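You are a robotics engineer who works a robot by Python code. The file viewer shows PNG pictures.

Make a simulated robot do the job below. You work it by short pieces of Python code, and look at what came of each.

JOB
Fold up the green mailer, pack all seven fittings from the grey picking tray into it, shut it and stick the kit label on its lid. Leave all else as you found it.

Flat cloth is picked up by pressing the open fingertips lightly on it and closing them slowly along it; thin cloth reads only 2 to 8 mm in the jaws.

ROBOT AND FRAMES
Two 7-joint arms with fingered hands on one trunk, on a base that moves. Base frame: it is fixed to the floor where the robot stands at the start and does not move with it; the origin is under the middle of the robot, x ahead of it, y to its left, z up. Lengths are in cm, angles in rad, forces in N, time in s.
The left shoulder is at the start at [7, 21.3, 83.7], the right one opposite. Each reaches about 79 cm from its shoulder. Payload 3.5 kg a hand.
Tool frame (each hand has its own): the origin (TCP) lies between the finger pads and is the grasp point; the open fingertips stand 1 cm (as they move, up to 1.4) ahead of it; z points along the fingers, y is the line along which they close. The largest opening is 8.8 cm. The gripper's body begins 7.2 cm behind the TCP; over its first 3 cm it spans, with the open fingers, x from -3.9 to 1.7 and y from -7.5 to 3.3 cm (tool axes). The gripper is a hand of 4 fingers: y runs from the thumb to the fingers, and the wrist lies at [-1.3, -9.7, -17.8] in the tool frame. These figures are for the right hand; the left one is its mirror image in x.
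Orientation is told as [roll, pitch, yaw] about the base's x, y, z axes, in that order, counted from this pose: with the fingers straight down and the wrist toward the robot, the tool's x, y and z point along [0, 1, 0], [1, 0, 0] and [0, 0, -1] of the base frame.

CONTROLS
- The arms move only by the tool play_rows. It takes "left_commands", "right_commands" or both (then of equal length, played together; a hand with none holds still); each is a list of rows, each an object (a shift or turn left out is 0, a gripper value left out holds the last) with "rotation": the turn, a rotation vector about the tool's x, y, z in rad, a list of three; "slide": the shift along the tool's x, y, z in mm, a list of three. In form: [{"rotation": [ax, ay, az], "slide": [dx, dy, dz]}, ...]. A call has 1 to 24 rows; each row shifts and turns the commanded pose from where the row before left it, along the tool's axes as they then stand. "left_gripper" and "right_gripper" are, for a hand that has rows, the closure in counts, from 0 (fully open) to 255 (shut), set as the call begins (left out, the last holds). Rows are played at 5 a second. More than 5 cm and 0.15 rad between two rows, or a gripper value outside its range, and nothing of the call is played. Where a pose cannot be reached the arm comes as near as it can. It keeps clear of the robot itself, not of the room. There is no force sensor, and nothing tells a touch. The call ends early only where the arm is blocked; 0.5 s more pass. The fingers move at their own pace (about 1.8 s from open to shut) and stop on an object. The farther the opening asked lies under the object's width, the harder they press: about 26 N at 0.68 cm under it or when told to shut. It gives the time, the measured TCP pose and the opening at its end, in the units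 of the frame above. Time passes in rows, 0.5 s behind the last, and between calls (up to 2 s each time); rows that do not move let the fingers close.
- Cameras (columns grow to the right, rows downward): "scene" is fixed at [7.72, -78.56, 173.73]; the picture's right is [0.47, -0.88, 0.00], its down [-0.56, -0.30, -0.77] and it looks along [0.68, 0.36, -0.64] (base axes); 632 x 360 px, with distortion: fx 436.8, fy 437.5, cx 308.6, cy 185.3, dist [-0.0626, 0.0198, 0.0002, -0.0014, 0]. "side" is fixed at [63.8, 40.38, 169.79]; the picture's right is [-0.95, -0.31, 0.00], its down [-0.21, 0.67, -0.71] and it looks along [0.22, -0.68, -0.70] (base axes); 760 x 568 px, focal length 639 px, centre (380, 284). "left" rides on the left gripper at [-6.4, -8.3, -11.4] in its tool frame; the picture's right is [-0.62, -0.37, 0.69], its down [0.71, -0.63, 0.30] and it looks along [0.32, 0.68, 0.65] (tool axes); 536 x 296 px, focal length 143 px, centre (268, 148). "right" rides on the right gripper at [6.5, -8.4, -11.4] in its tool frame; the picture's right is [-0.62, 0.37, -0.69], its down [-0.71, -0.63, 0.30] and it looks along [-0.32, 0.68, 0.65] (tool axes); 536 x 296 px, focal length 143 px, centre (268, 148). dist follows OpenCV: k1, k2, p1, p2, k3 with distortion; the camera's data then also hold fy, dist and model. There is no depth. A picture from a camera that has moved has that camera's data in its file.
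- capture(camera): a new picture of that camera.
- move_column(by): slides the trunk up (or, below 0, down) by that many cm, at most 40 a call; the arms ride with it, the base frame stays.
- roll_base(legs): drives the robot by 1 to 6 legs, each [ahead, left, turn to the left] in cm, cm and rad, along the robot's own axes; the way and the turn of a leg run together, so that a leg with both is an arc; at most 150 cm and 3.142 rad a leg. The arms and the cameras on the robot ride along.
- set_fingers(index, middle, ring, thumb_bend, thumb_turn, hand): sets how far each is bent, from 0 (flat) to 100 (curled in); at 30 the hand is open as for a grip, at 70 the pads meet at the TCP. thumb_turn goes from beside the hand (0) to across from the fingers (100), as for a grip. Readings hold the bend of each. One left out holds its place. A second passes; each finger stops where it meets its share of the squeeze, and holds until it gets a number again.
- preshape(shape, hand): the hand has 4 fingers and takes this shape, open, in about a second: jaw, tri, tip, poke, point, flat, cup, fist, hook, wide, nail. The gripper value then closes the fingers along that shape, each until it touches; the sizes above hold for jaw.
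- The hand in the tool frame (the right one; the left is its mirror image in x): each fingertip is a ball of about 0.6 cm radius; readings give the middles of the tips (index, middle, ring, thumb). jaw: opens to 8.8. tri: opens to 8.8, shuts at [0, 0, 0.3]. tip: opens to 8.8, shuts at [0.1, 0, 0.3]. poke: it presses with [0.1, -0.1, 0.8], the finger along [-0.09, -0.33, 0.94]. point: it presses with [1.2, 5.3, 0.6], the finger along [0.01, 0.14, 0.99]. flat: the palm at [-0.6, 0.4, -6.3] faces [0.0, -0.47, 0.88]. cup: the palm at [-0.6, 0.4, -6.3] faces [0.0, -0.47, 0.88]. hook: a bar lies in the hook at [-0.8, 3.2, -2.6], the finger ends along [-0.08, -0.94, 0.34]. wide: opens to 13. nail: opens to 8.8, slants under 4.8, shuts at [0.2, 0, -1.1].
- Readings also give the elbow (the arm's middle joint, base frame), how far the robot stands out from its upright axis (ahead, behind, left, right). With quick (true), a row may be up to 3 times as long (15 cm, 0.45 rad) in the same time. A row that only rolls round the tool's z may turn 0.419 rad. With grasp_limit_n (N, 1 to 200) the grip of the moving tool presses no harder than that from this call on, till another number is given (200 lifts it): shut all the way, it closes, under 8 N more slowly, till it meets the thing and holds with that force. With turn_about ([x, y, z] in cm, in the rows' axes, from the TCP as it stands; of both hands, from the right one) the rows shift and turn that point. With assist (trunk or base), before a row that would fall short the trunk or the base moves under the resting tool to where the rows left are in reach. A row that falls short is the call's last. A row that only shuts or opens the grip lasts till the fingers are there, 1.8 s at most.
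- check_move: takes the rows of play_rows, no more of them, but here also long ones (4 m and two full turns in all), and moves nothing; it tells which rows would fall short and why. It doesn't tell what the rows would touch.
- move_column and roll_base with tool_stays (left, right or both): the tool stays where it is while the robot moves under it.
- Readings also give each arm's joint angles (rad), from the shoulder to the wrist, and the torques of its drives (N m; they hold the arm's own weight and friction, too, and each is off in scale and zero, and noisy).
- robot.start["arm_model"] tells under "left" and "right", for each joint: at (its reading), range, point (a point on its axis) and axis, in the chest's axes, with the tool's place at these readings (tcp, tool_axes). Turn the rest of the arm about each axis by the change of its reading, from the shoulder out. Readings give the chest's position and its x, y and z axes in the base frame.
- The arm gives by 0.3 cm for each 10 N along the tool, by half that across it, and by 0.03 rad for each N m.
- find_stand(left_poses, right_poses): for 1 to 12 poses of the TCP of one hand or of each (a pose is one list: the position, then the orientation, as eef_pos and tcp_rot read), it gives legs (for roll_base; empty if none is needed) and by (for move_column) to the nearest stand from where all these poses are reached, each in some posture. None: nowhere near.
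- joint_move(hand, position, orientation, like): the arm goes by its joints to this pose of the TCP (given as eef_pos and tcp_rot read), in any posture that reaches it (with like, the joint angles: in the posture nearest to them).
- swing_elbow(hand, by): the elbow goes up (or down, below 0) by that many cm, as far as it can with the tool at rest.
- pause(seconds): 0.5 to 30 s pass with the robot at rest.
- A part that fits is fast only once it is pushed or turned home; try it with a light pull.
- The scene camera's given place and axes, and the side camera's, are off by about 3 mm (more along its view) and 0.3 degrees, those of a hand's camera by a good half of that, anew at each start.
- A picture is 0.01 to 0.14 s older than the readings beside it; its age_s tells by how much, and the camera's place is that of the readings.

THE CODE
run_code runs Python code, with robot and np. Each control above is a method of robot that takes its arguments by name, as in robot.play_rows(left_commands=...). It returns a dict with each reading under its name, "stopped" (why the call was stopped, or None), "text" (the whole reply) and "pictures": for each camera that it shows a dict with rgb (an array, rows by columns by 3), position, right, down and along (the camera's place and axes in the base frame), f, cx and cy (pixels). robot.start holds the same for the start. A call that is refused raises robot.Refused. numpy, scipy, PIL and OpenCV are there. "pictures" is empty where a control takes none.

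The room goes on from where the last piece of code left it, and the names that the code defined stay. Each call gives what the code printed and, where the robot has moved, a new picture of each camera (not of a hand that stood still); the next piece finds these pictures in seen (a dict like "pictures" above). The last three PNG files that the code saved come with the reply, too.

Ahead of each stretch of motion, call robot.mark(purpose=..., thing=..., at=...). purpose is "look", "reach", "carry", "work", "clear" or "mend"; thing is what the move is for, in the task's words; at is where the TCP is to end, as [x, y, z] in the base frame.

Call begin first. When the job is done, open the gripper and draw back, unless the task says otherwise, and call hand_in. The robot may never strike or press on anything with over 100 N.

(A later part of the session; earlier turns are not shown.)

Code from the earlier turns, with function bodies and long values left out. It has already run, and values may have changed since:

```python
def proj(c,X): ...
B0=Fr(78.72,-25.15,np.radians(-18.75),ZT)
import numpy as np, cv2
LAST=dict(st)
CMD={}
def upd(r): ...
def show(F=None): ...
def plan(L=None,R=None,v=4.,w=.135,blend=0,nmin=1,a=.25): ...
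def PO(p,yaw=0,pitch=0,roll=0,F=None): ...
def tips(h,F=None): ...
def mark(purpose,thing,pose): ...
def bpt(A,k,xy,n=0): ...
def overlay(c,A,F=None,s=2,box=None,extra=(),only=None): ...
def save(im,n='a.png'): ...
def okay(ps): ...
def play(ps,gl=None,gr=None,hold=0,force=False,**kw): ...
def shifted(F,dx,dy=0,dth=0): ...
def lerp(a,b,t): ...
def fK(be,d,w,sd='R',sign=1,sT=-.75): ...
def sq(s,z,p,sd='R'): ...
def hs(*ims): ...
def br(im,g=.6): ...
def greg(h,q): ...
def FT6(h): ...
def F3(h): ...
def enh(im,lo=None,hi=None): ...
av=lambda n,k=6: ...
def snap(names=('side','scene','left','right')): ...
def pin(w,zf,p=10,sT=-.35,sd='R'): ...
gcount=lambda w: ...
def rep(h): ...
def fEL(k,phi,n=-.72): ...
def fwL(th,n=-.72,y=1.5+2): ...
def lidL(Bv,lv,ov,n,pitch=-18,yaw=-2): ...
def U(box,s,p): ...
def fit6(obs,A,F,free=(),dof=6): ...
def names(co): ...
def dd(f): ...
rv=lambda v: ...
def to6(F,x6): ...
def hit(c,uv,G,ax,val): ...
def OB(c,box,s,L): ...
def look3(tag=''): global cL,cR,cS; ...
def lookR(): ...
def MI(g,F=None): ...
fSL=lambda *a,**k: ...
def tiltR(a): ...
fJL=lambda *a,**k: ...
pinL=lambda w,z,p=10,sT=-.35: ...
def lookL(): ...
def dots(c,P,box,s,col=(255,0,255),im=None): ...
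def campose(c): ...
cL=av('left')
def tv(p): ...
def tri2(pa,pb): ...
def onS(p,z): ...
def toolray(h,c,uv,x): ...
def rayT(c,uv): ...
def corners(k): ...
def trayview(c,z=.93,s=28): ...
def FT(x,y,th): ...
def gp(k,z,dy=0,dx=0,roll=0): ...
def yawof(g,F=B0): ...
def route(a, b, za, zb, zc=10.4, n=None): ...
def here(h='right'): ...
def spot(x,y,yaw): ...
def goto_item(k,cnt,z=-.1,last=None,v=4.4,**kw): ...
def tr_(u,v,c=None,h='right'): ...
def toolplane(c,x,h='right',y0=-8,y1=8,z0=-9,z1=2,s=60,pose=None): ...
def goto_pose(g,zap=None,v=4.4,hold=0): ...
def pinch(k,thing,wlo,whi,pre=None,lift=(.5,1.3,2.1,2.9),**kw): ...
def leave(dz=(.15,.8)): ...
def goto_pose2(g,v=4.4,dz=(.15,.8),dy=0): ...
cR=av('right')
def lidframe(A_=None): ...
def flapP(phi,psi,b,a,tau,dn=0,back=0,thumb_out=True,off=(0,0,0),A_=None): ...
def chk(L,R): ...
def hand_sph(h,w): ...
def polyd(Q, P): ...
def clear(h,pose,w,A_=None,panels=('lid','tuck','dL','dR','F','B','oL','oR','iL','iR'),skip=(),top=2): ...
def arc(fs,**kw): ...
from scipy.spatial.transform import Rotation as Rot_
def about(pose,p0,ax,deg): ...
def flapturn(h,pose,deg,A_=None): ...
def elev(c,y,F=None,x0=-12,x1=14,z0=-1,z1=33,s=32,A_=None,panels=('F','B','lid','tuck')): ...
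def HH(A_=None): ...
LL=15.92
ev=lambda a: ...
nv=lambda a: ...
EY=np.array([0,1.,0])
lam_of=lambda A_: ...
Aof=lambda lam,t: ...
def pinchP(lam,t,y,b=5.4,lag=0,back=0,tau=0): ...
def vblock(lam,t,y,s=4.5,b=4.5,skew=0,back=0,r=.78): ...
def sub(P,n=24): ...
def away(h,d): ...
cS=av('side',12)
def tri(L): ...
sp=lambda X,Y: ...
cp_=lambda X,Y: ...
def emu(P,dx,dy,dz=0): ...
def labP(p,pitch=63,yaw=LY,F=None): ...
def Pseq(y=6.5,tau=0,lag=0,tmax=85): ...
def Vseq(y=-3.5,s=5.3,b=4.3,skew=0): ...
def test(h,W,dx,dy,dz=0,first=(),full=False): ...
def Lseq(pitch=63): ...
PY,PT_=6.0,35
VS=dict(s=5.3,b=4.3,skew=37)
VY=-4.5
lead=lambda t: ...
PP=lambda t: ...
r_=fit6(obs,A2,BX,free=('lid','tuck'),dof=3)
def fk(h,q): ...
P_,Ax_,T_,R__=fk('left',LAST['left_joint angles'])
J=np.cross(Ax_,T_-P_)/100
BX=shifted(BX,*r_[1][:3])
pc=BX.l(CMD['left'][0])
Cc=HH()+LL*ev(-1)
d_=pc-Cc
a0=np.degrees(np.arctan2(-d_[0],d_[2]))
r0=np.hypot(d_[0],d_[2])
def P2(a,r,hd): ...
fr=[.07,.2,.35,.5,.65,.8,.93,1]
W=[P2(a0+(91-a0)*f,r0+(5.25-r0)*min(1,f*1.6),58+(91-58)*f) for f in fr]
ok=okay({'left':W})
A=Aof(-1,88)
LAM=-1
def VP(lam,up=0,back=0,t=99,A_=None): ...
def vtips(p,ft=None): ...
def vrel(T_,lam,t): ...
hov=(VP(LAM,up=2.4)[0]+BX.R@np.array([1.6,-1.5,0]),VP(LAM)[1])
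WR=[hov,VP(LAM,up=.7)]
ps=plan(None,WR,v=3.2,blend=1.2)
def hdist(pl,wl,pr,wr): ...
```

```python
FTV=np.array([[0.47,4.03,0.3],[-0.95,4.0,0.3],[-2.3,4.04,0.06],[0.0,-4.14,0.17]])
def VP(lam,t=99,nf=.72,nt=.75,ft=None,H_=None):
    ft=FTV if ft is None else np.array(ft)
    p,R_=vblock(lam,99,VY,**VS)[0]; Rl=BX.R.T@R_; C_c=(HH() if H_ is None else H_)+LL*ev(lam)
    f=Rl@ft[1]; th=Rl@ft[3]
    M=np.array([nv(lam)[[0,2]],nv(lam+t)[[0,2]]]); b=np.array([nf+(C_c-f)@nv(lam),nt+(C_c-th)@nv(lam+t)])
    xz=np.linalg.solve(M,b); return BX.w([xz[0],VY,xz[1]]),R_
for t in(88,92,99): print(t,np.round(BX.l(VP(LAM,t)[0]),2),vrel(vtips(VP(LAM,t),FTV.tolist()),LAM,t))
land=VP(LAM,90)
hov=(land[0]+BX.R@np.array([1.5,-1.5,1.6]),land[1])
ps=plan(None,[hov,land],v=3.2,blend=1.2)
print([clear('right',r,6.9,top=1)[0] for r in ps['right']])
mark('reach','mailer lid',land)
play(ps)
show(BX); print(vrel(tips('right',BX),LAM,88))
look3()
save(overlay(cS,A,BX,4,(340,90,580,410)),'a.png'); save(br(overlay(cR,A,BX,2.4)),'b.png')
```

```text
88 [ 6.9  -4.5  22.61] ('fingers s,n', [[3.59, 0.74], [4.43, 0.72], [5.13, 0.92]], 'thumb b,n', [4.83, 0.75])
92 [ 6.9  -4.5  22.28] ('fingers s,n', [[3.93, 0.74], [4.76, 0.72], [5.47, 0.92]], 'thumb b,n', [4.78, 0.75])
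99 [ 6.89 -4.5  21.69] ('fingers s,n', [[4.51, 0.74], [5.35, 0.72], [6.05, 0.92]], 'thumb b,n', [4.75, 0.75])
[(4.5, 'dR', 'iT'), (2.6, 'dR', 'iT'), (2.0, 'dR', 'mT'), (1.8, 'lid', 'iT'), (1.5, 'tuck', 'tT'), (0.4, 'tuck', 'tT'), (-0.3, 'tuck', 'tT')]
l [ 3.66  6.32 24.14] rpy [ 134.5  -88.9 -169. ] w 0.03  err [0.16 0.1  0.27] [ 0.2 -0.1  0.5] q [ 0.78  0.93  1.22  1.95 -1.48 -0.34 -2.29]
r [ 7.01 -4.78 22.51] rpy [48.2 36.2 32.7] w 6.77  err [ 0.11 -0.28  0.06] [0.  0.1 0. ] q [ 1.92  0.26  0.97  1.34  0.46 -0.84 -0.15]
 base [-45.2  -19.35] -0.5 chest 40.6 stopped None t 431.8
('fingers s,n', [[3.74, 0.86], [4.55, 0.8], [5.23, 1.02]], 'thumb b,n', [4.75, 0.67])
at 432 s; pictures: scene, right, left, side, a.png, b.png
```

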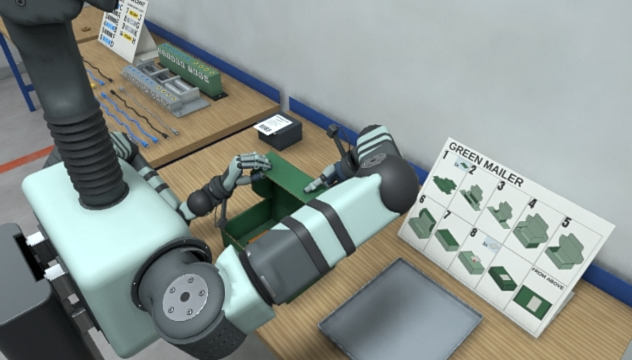

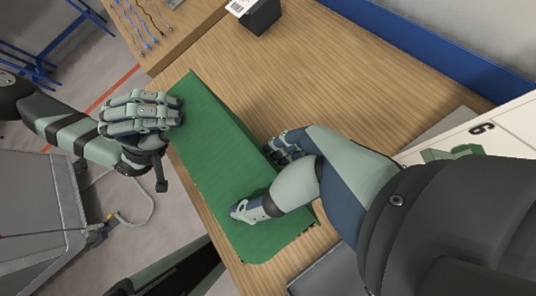

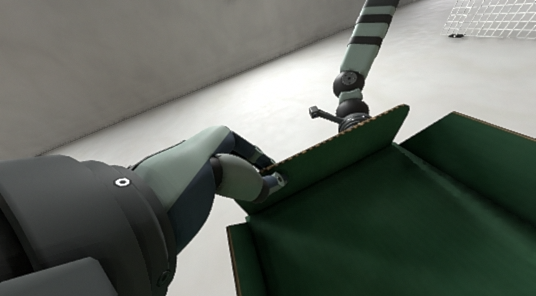

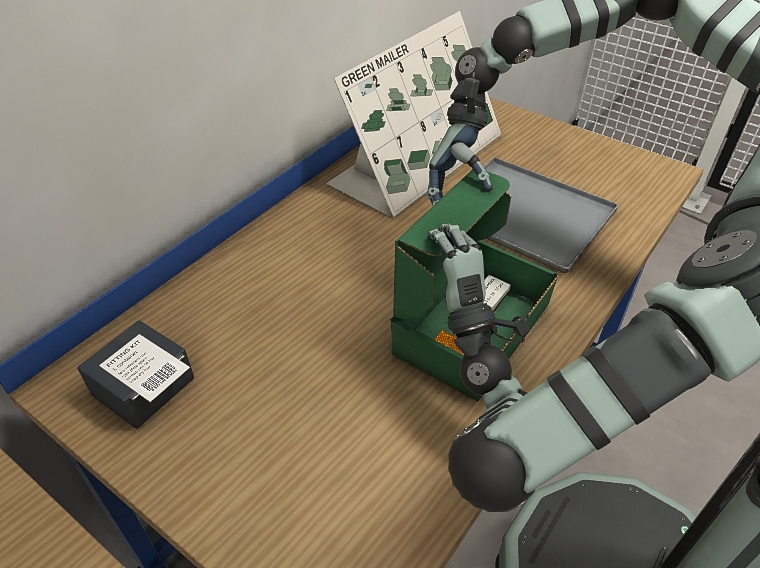

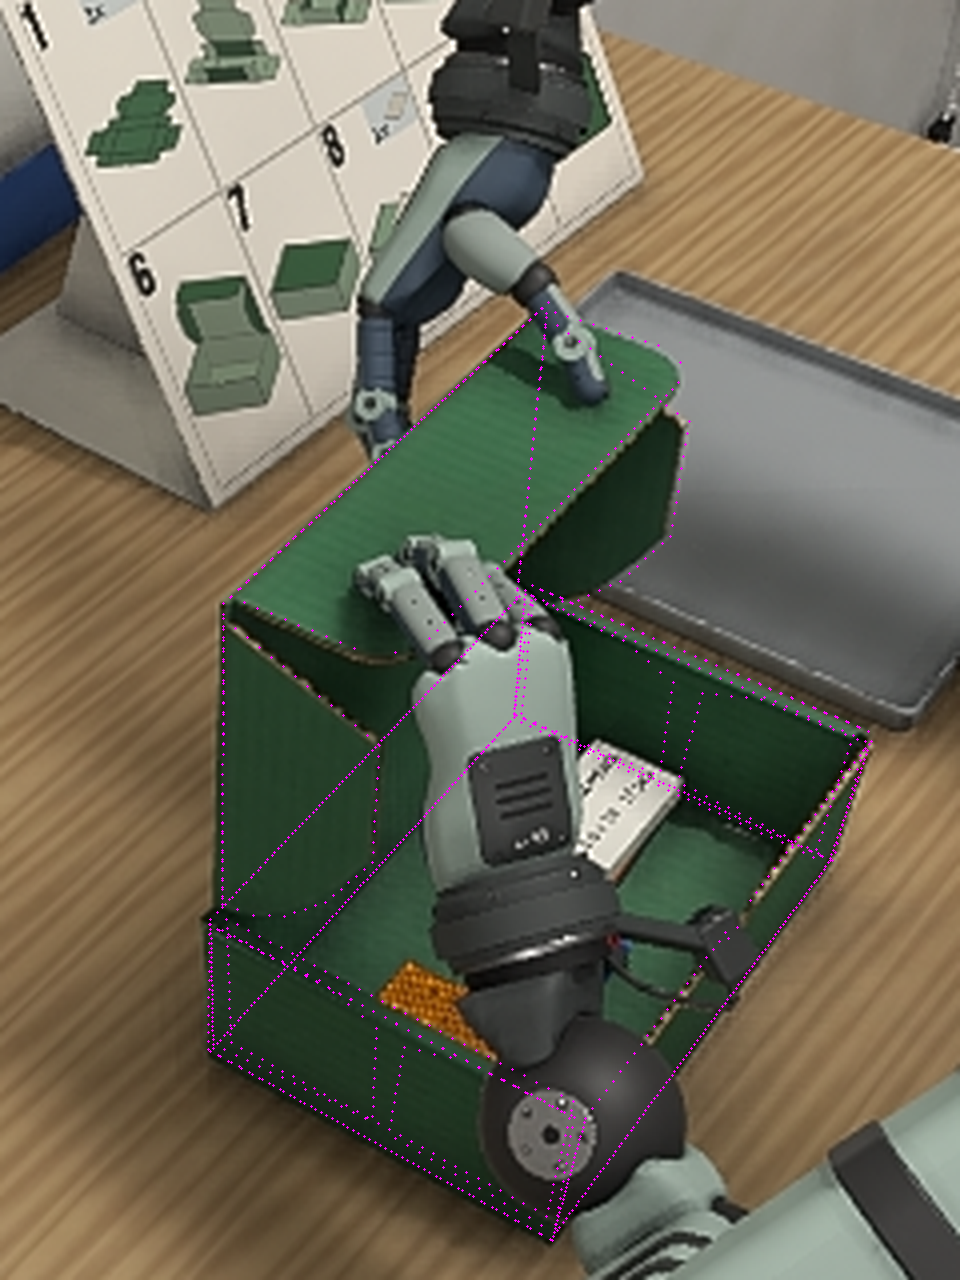

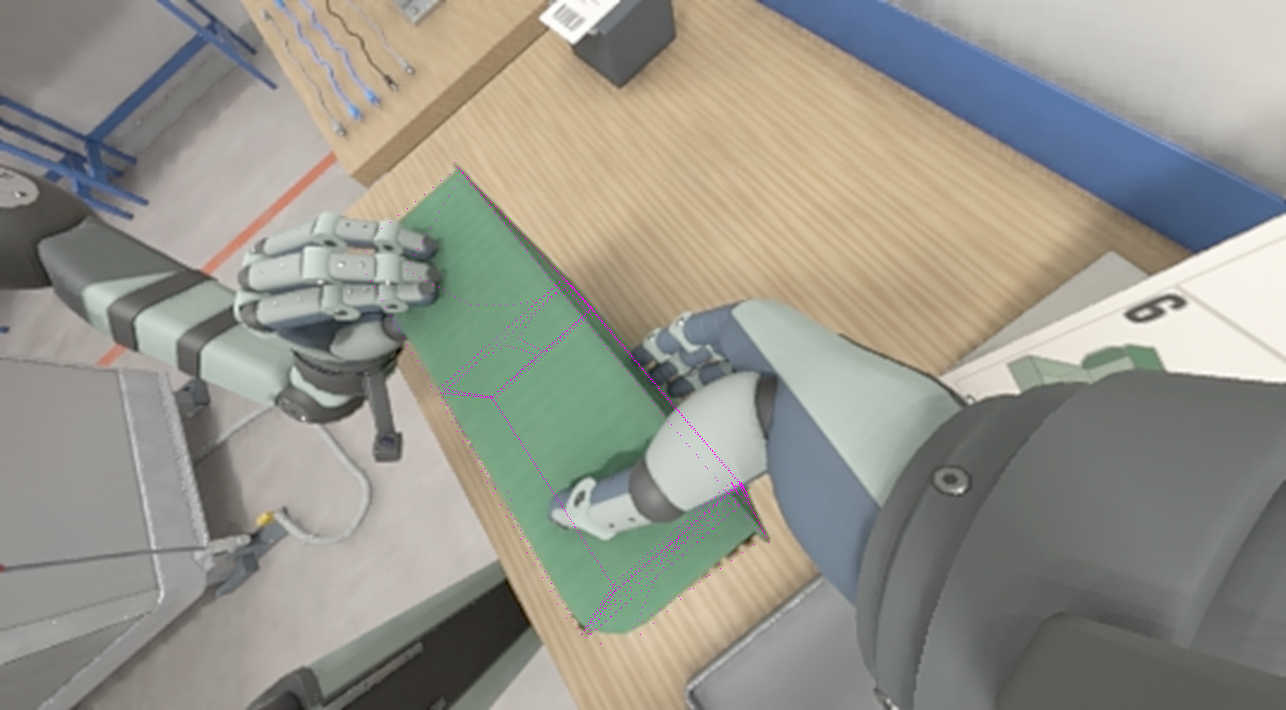

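```python
a5=away('left',5.5); stand=PO((-2,21,17),-55,62,0,BX)
WL=[a5,(BX.w([-3.5,15,22]),lerp(a5,stand,.4)[1]),stand]
WR=[VP(LAM,94),VP(LAM,97),VP(LAM,97)]
ps=plan(WL,WR,v=3.6,blend=2)
ps={h:[CMD[h]]+ps[h] for h in ps}
print([clear('left',l,3,Aof(-1,92),top=1)[0] for l in ps['left']]); ok=okay(ps); print(ok)
if ok[0]:
    mark('clear','front tuck of the mailer lid',stand)
    play(ps,gl=gcount(3.0))
    show(BX); print(vrel(tips('right',BX),LAM,92),LAST['right_fingertips'],np.round(B0.l(np.array(LAST['left_elbow'])),1))
    look3(); A2=Aof(-1,94)
    save(overlay(cS,A2,BX,4,(340,90,580,410)),'a.png'); save(elev(cL,11.3,A_=A2),'b.png')
```

```text
[(1.4, 'tuck', 'iT'), (1.4, 'tuck', 'iT'), (1.3, 'tuck', 'rT'), (2.6, 'tuck', 'rT'), (4.5, 'dL', 'tT'), (5.3, 'dL', 'mT'), (6.0, 'dL', 'iT'), (7.1, 'dL', 'iT'), (7.7, 'dL', 'iT')]
(True, 'every row is in reach')
l [-1.74 21.02 17.04] rpy [  0.1 -62.2 -54.6] w 3.19  err [0.26 0.02 0.04] [-0.2 -0.2  0.5] q [ 0.68  1.5   1.4   1.8  -1.03 -0.79 -1.77]
r [ 7.03 -4.66 21.86] rpy [48.2 36.5 32.8] w 7.03  err [ 0.14 -0.16 -0.  ] [-0.1  0.3  0.1] q [ 1.92  0.26  0.96  1.33  0.46 -0.84 -0.15]
 base [-45.2  -19.35] -0.5 chest 40.5 stopped None t 435.9
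('fingers s,n', [[4.4, 0.88], [5.28, 0.91], [5.89, 1.04]], 'thumb b,n', [4.71, 0.3]) [[0.45, 4.07, 0.31], [-0.9, 4.15, 0.35], [-2.28, 4.04, 0.06], [0.05, -4.11, 0.29]] [-35.   30.7  36.1]
at 436 s; pictures: scene, right, left, side, a.png, b.png
```

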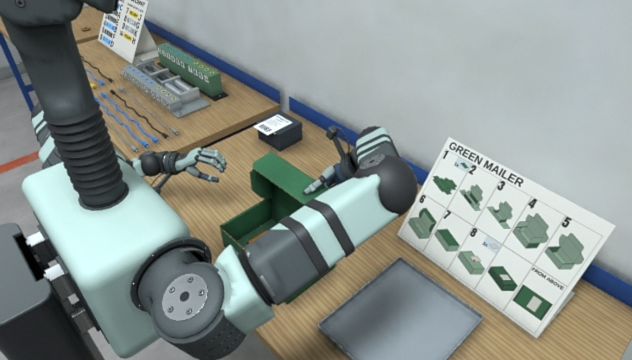

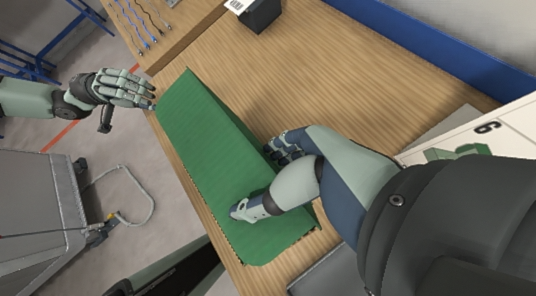

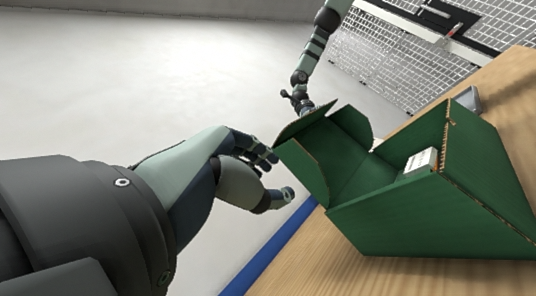

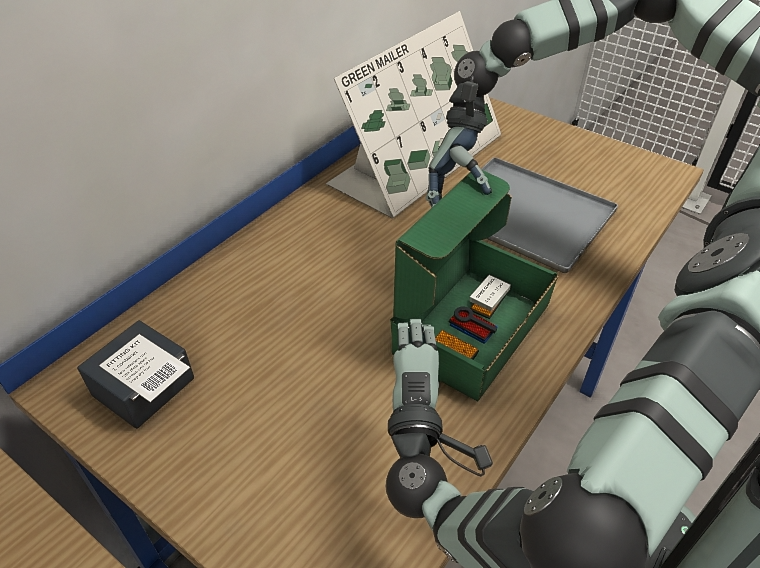

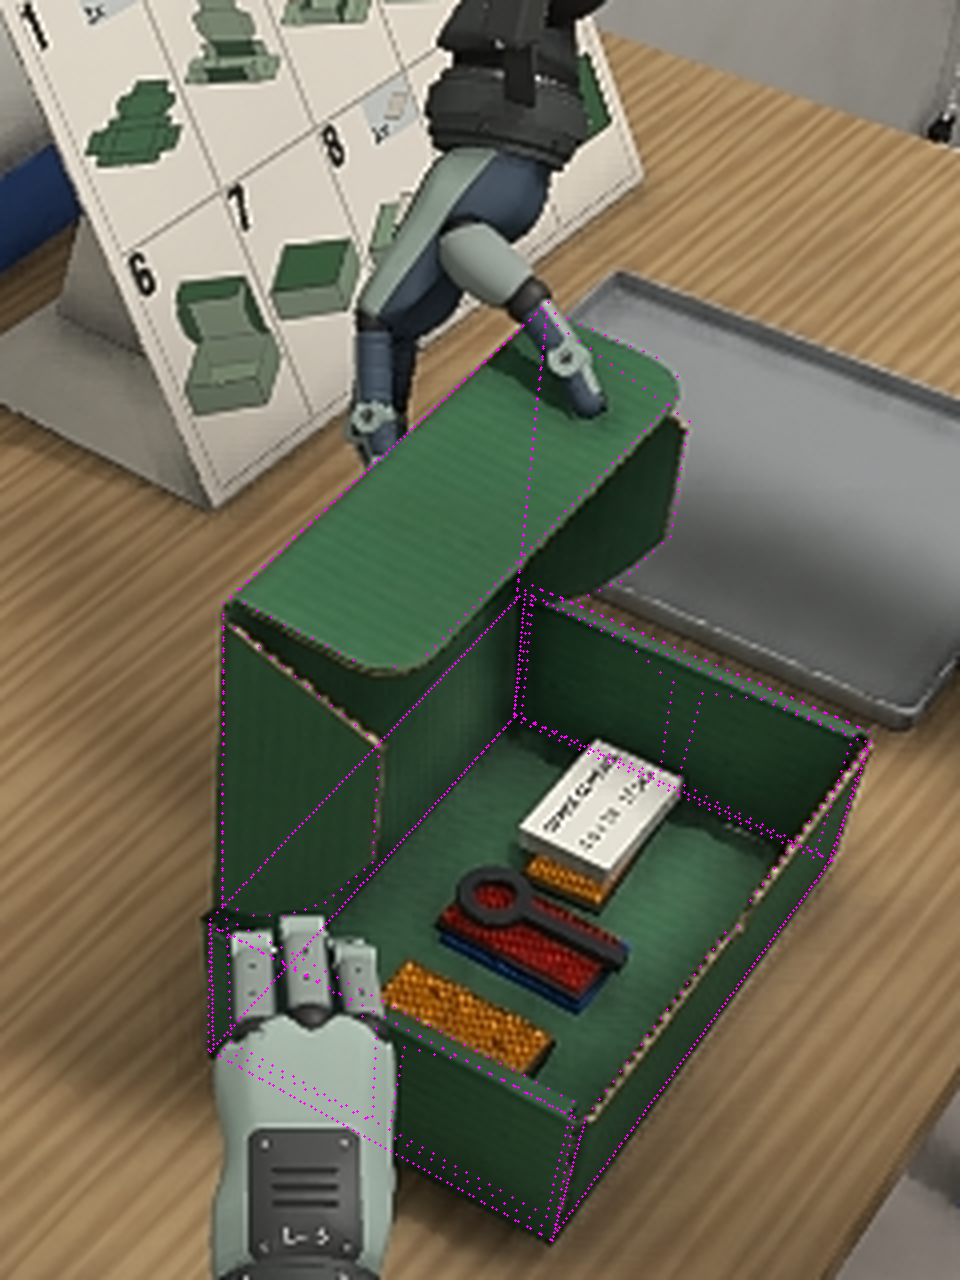

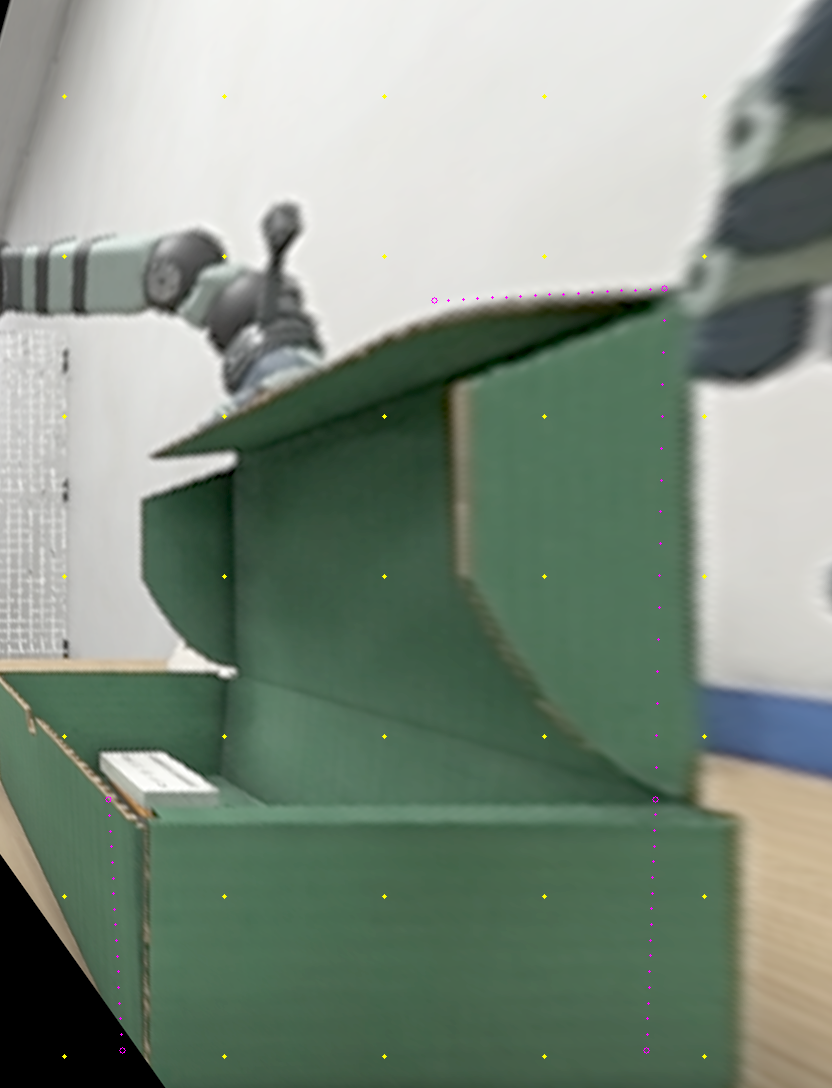

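```python
ls=[1,5,11,18,25,32,39,46,52,56,58.5]
W=[VP(l,97) for l in ls]
ok=okay({'right':W+[VP(l,97) for l in(64,70,74)]}); print(ok)
print([clear('left',CMD['left'],3,Aof(l,97),top=1)[0] for l in(20,40,60,90)],hdist(CMD['left'],3,W[-1],7))
if ok[0]:
    mark('work','mailer lid',VP(72,97))
    play({'right':W})
    LAM=58.5
    show(BX); print(vrel(tips('right',BX),LAM,97),LAST['right_fingertips'])
    look3(); A2=Aof(LAM,97)
    save(overlay(cS,A2,BX,5,(380,200,580,410)),'a.png'); save(br(overlay(cR,A2,BX,2.4)),'b.png'); save(br(overlay(cL,A2,BX,4,(270,60,536,296))),'c.png')
```

```text
(True, 'every row is in reach')
[(7.0, 'dL', 'iT'), (7.1, 'dL', 'iT'), (8.2, 'dL', 'iT'), (10.3, 'oL', 'tT')] 21.0
l [-2.06 20.99 16.83] rpy [ -0.2 -61.9 -54.8] w 3.19  err [-0.06 -0.01 -0.17] [ 0.   0.2 -0. ] q [ 0.68  1.5   1.4   1.79 -1.01 -0.79 -1.77]
r [-4.1  -4.72 13.43] rpy [ 19.2 -16.4  27.2] w 6.84  err [ 0.13 -0.22 -0.26] [-0.1  0.3  0.2] q [ 1.7   0.53  0.84  2.36 -0.1   0.91 -1.04]
 base [-45.2  -19.35] -0.5 chest 40.6 stopped None t 438.6
('fingers s,n', [[4.64, 0.59], [5.52, 0.61], [6.26, 0.86]], 'thumb b,n', [4.85, 0.62]) [[0.45, 4.07, 0.31], [-0.9, 4.15, 0.35], [-2.26, 4.24, 0.1], [0.16, -4.1, 0.13]]
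at 439 s; pictures: scene, right, side, a.png, b.png, c.png
```

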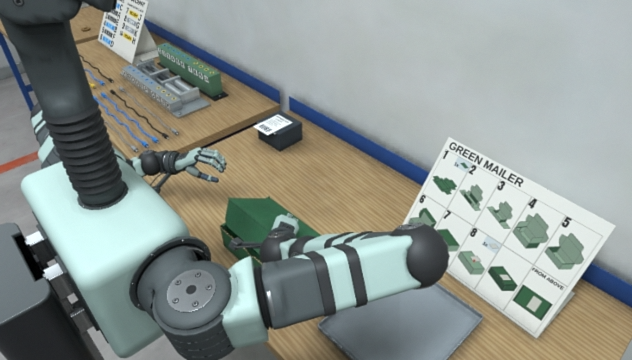

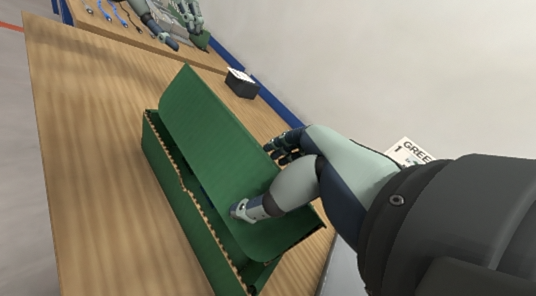

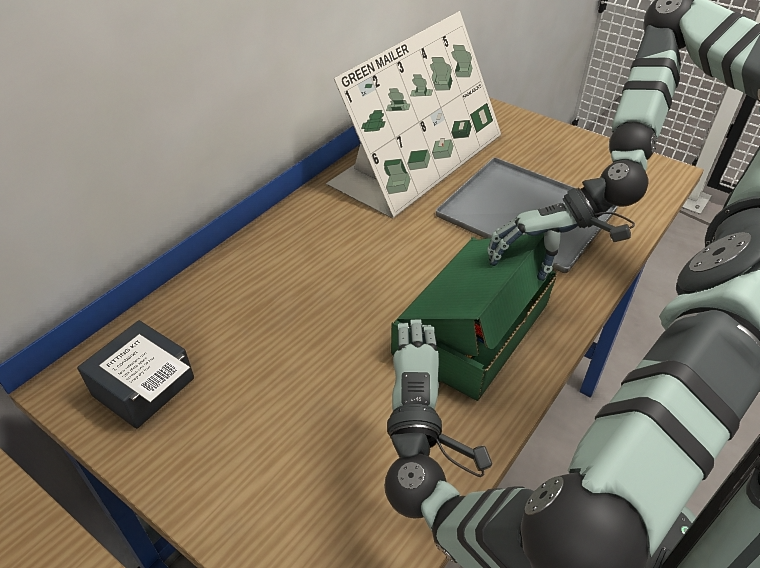

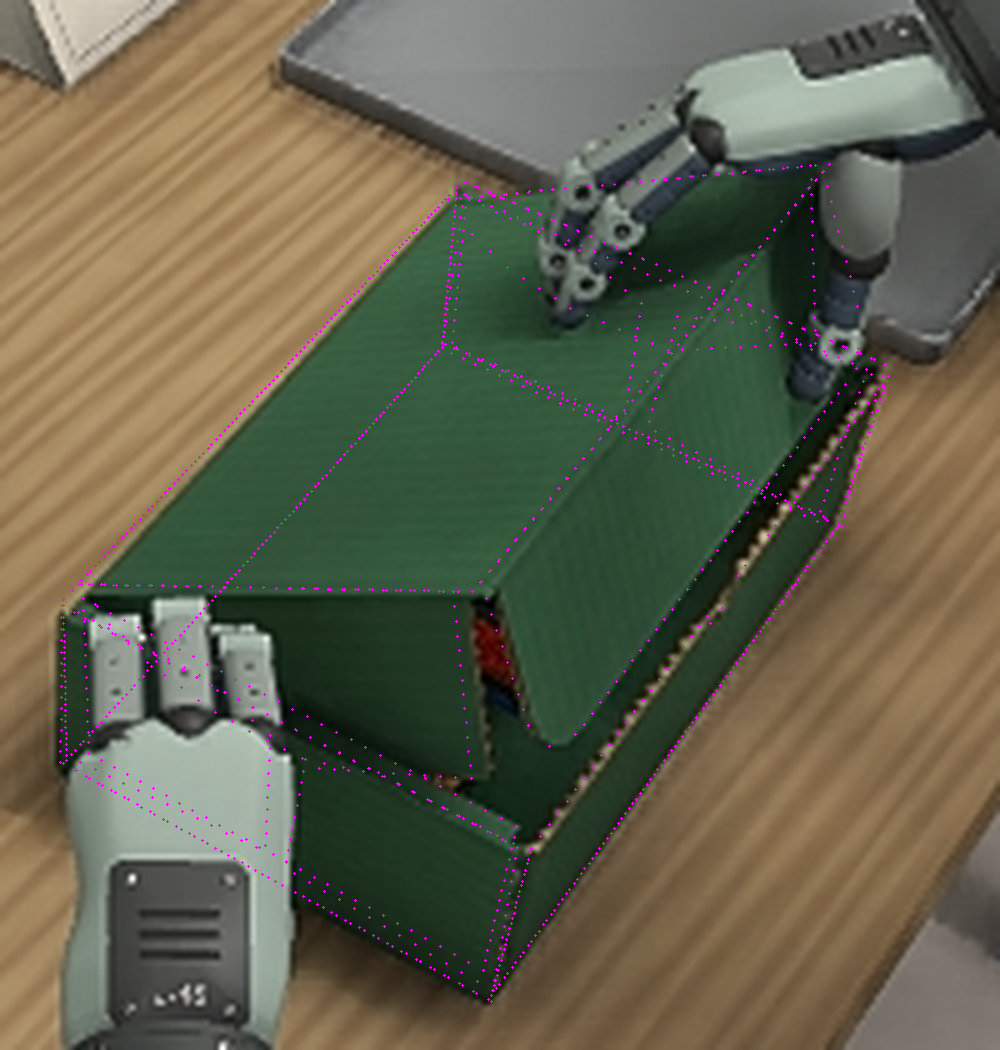

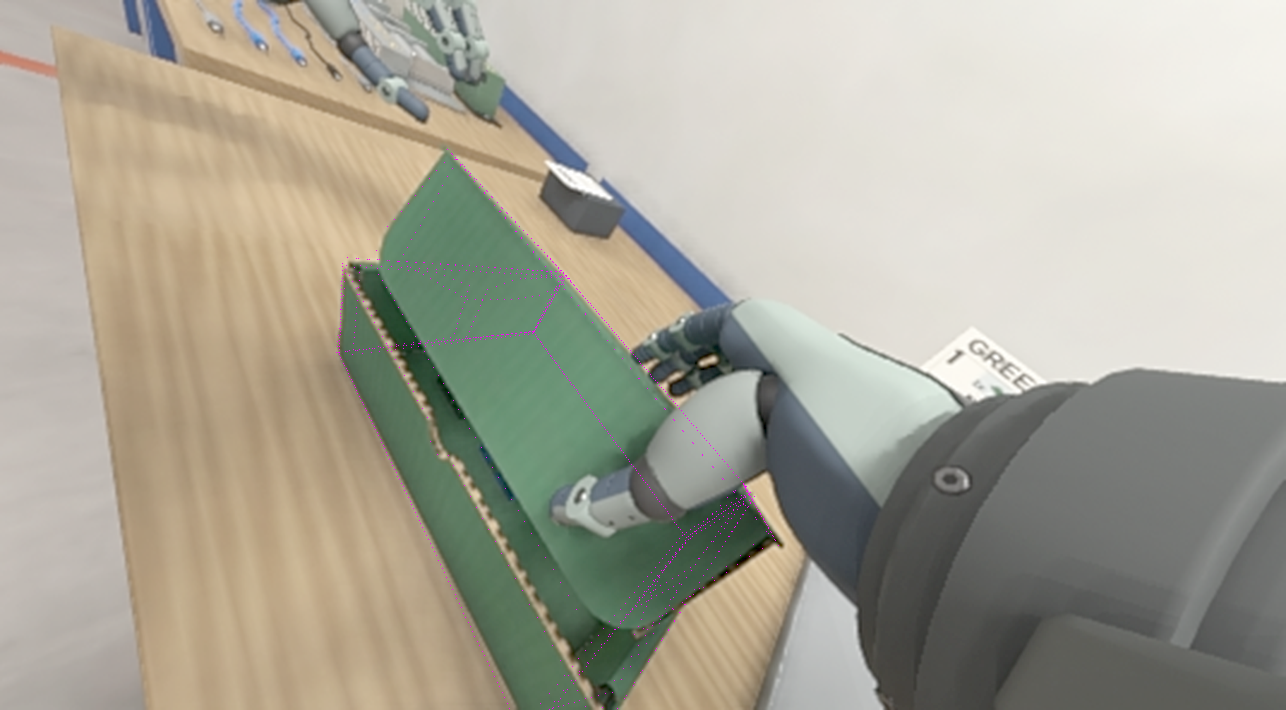

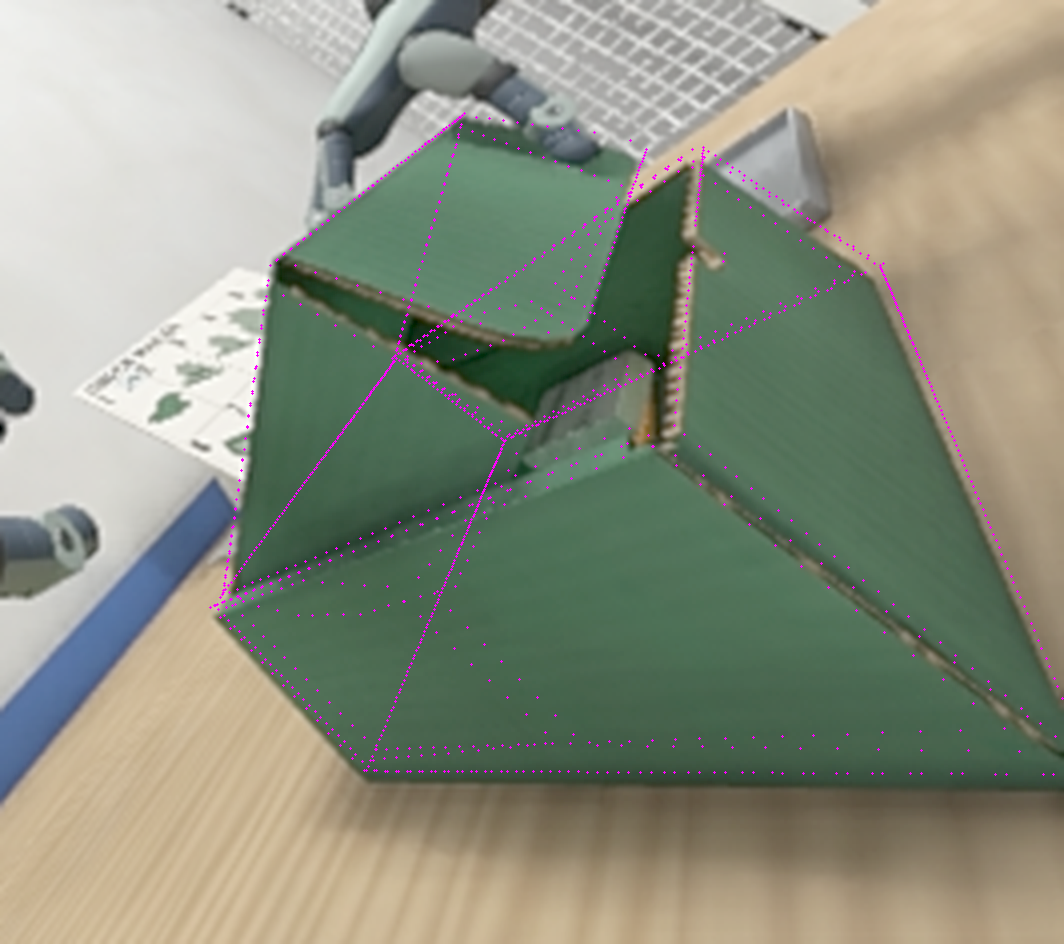

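```python
cS=av('side',16); cL=av('left',12); cR=av('right',12)
def band(c,p0=(-8.4,8.9),ys=(-8,9),half=2.6,s=70,sy=25):
    o=BX.l(np.array(c['position'],float)); d=np.array([p0[0]-o[0],p0[1]-o[2]]); dist=np.linalg.norm(d); d/=dist; n=np.array([-d[1],d[0]])
    Y,U_=np.meshgrid(np.arange(ys[1],ys[0],-1/sy),np.arange(half,-half,-1/s))
    P=np.stack([p0[0]+U_*n[0],Y,p0[1]+U_*n[1]],-1).reshape(-1,3)
    uv=np.array(proj(c,BX.w([0,0,0])+P@BX.R.T),np.float32).reshape(*Y.shape,2)
    im=br(cv2.remap(c['rgb'],uv[...,0],uv[...,1],cv2.INTER_CUBIC)).copy()
    for u in np.arange(-2.5,2.6,.5): cv2.line(im,(0,int((half-u)*s)),(12 if u%1 else 24,int((half-u)*s)),(255,255,0),1); 
    return im,(o[[0,2]],np.array(p0),n)
ims=[];GE={}
for nm,c in(('side',cS),('left',cL),('right',cR)):
    im,g=band(c); ims.append(im); GE[nm]=g; print(nm,np.round(g[0],1),np.round(g[2],2))
save(cv2.resize(np.hstack(ims),None,fx=1.2,fy=2,interpolation=cv2.INTER_LINEAR),'a.png')
def uof(g,q):
    o,p0,n=g; d=np.array(q)-o; dd=(p0-o); return float((d@n)/(d@dd)*(dd@dd))
tip=bpt(A2,'tuck',(39.2,0))[[0,2]]; wt=bpt(A2,'F',(-16.03,0))[[0,2]]
print(tip,wt,{k:(round(uof(g,tip),2),round(uof(g,wt),2)) for k,g in GE.items()})
```

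```text
side [-30.4  84. ] [0.96 0.28]
left [-15.1  14.9] [0.67 0.74]
right [-15.4  23.6] [0.9  0.43]
[-8.11  9.83] [-8.61  8.02] {'side': (0.54, -0.44), 'left': (0.92, -0.76), 'right': (0.69, -0.55)}
at 439 s; pictures: a.png
```

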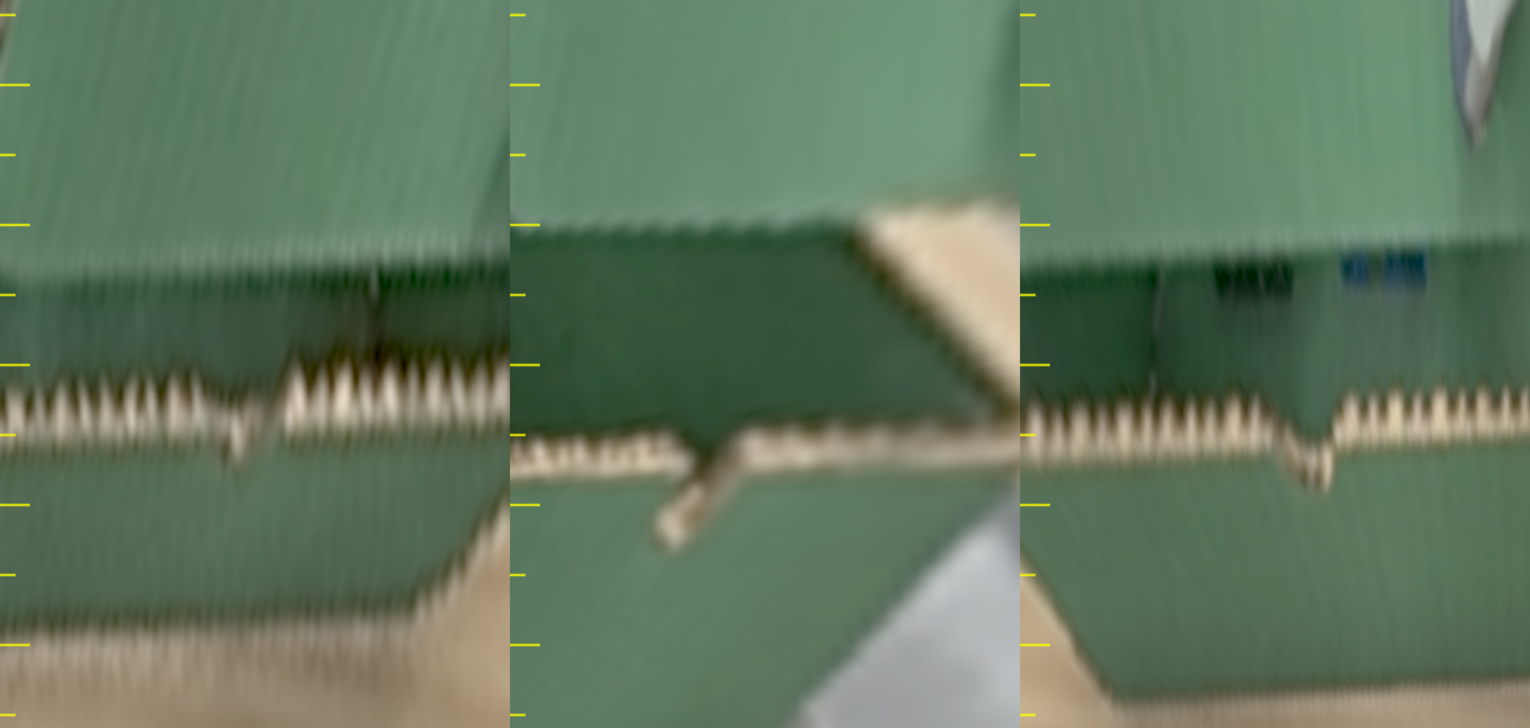

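```python
def sh(p,d): return p[0]+BX.R@np.array(d,float),p[1]
W=[sh(VP(l,97),(dx,0,0)) for l,dx in((59.5,.06),(61.5,.12),(63.5,.14),(65.5,.14),(67.2,.12),(68.3,.1))]
play({'right':W})
LAM=68.3
show(BX); print(vrel(tips('right',BX),LAM,97)); print(np.round(tips('right',BX),2))
look3(); A2=Aof(LAM,97)
save(cv2.resize(cS['rgb'][200:410,380:580],None,fx=5,fy=5,interpolation=cv2.INTER_CUBIC),'a.png'); save(br(cv2.resize(cR['rgb'][:,100:400],None,fx=3.5,fy=3.5,interpolation=cv2.INTER_CUBIC)),'b.png'); save(br(cv2.resize(cL['rgb'][60:296,270:536],None,fx=4,fy=4,interpolation=cv2.INTER_CUBIC)),'c.png')
```

```text
l [-2.07 20.96 16.82] rpy [ -0.1 -61.9 -54.8] w 3.19  err [-0.07 -0.04 -0.18] [0.1 0.1 0.1] q [ 0.67  1.48  1.39  1.77 -1.03 -0.8  -1.76]
r [-4.9  -4.65 11.77] rpy [ 14.4 -25.4  28.7] w 7.37  err [ 0.01 -0.15  0.32] [ 0.2  0.  -0. ] q [ 1.32  0.55  0.8   2.33 -0.87  0.94 -1.99]
 base [-45.2  -19.35] -0.5 chest 41.1 stopped None t 440.4
('fingers s,n', [[4.44, 1.17], [5.32, 1.19], [5.78, 1.32]], 'thumb b,n', [4.61, 0.75])
[[-1.76 -2.24 13.38]
 [-0.94 -3.48 13.07]
 [-0.46 -4.81 13.03]
 [-8.21 -6.3   9.67]]
at 440 s; pictures: scene, right, side, a.png, b.png, c.png
```

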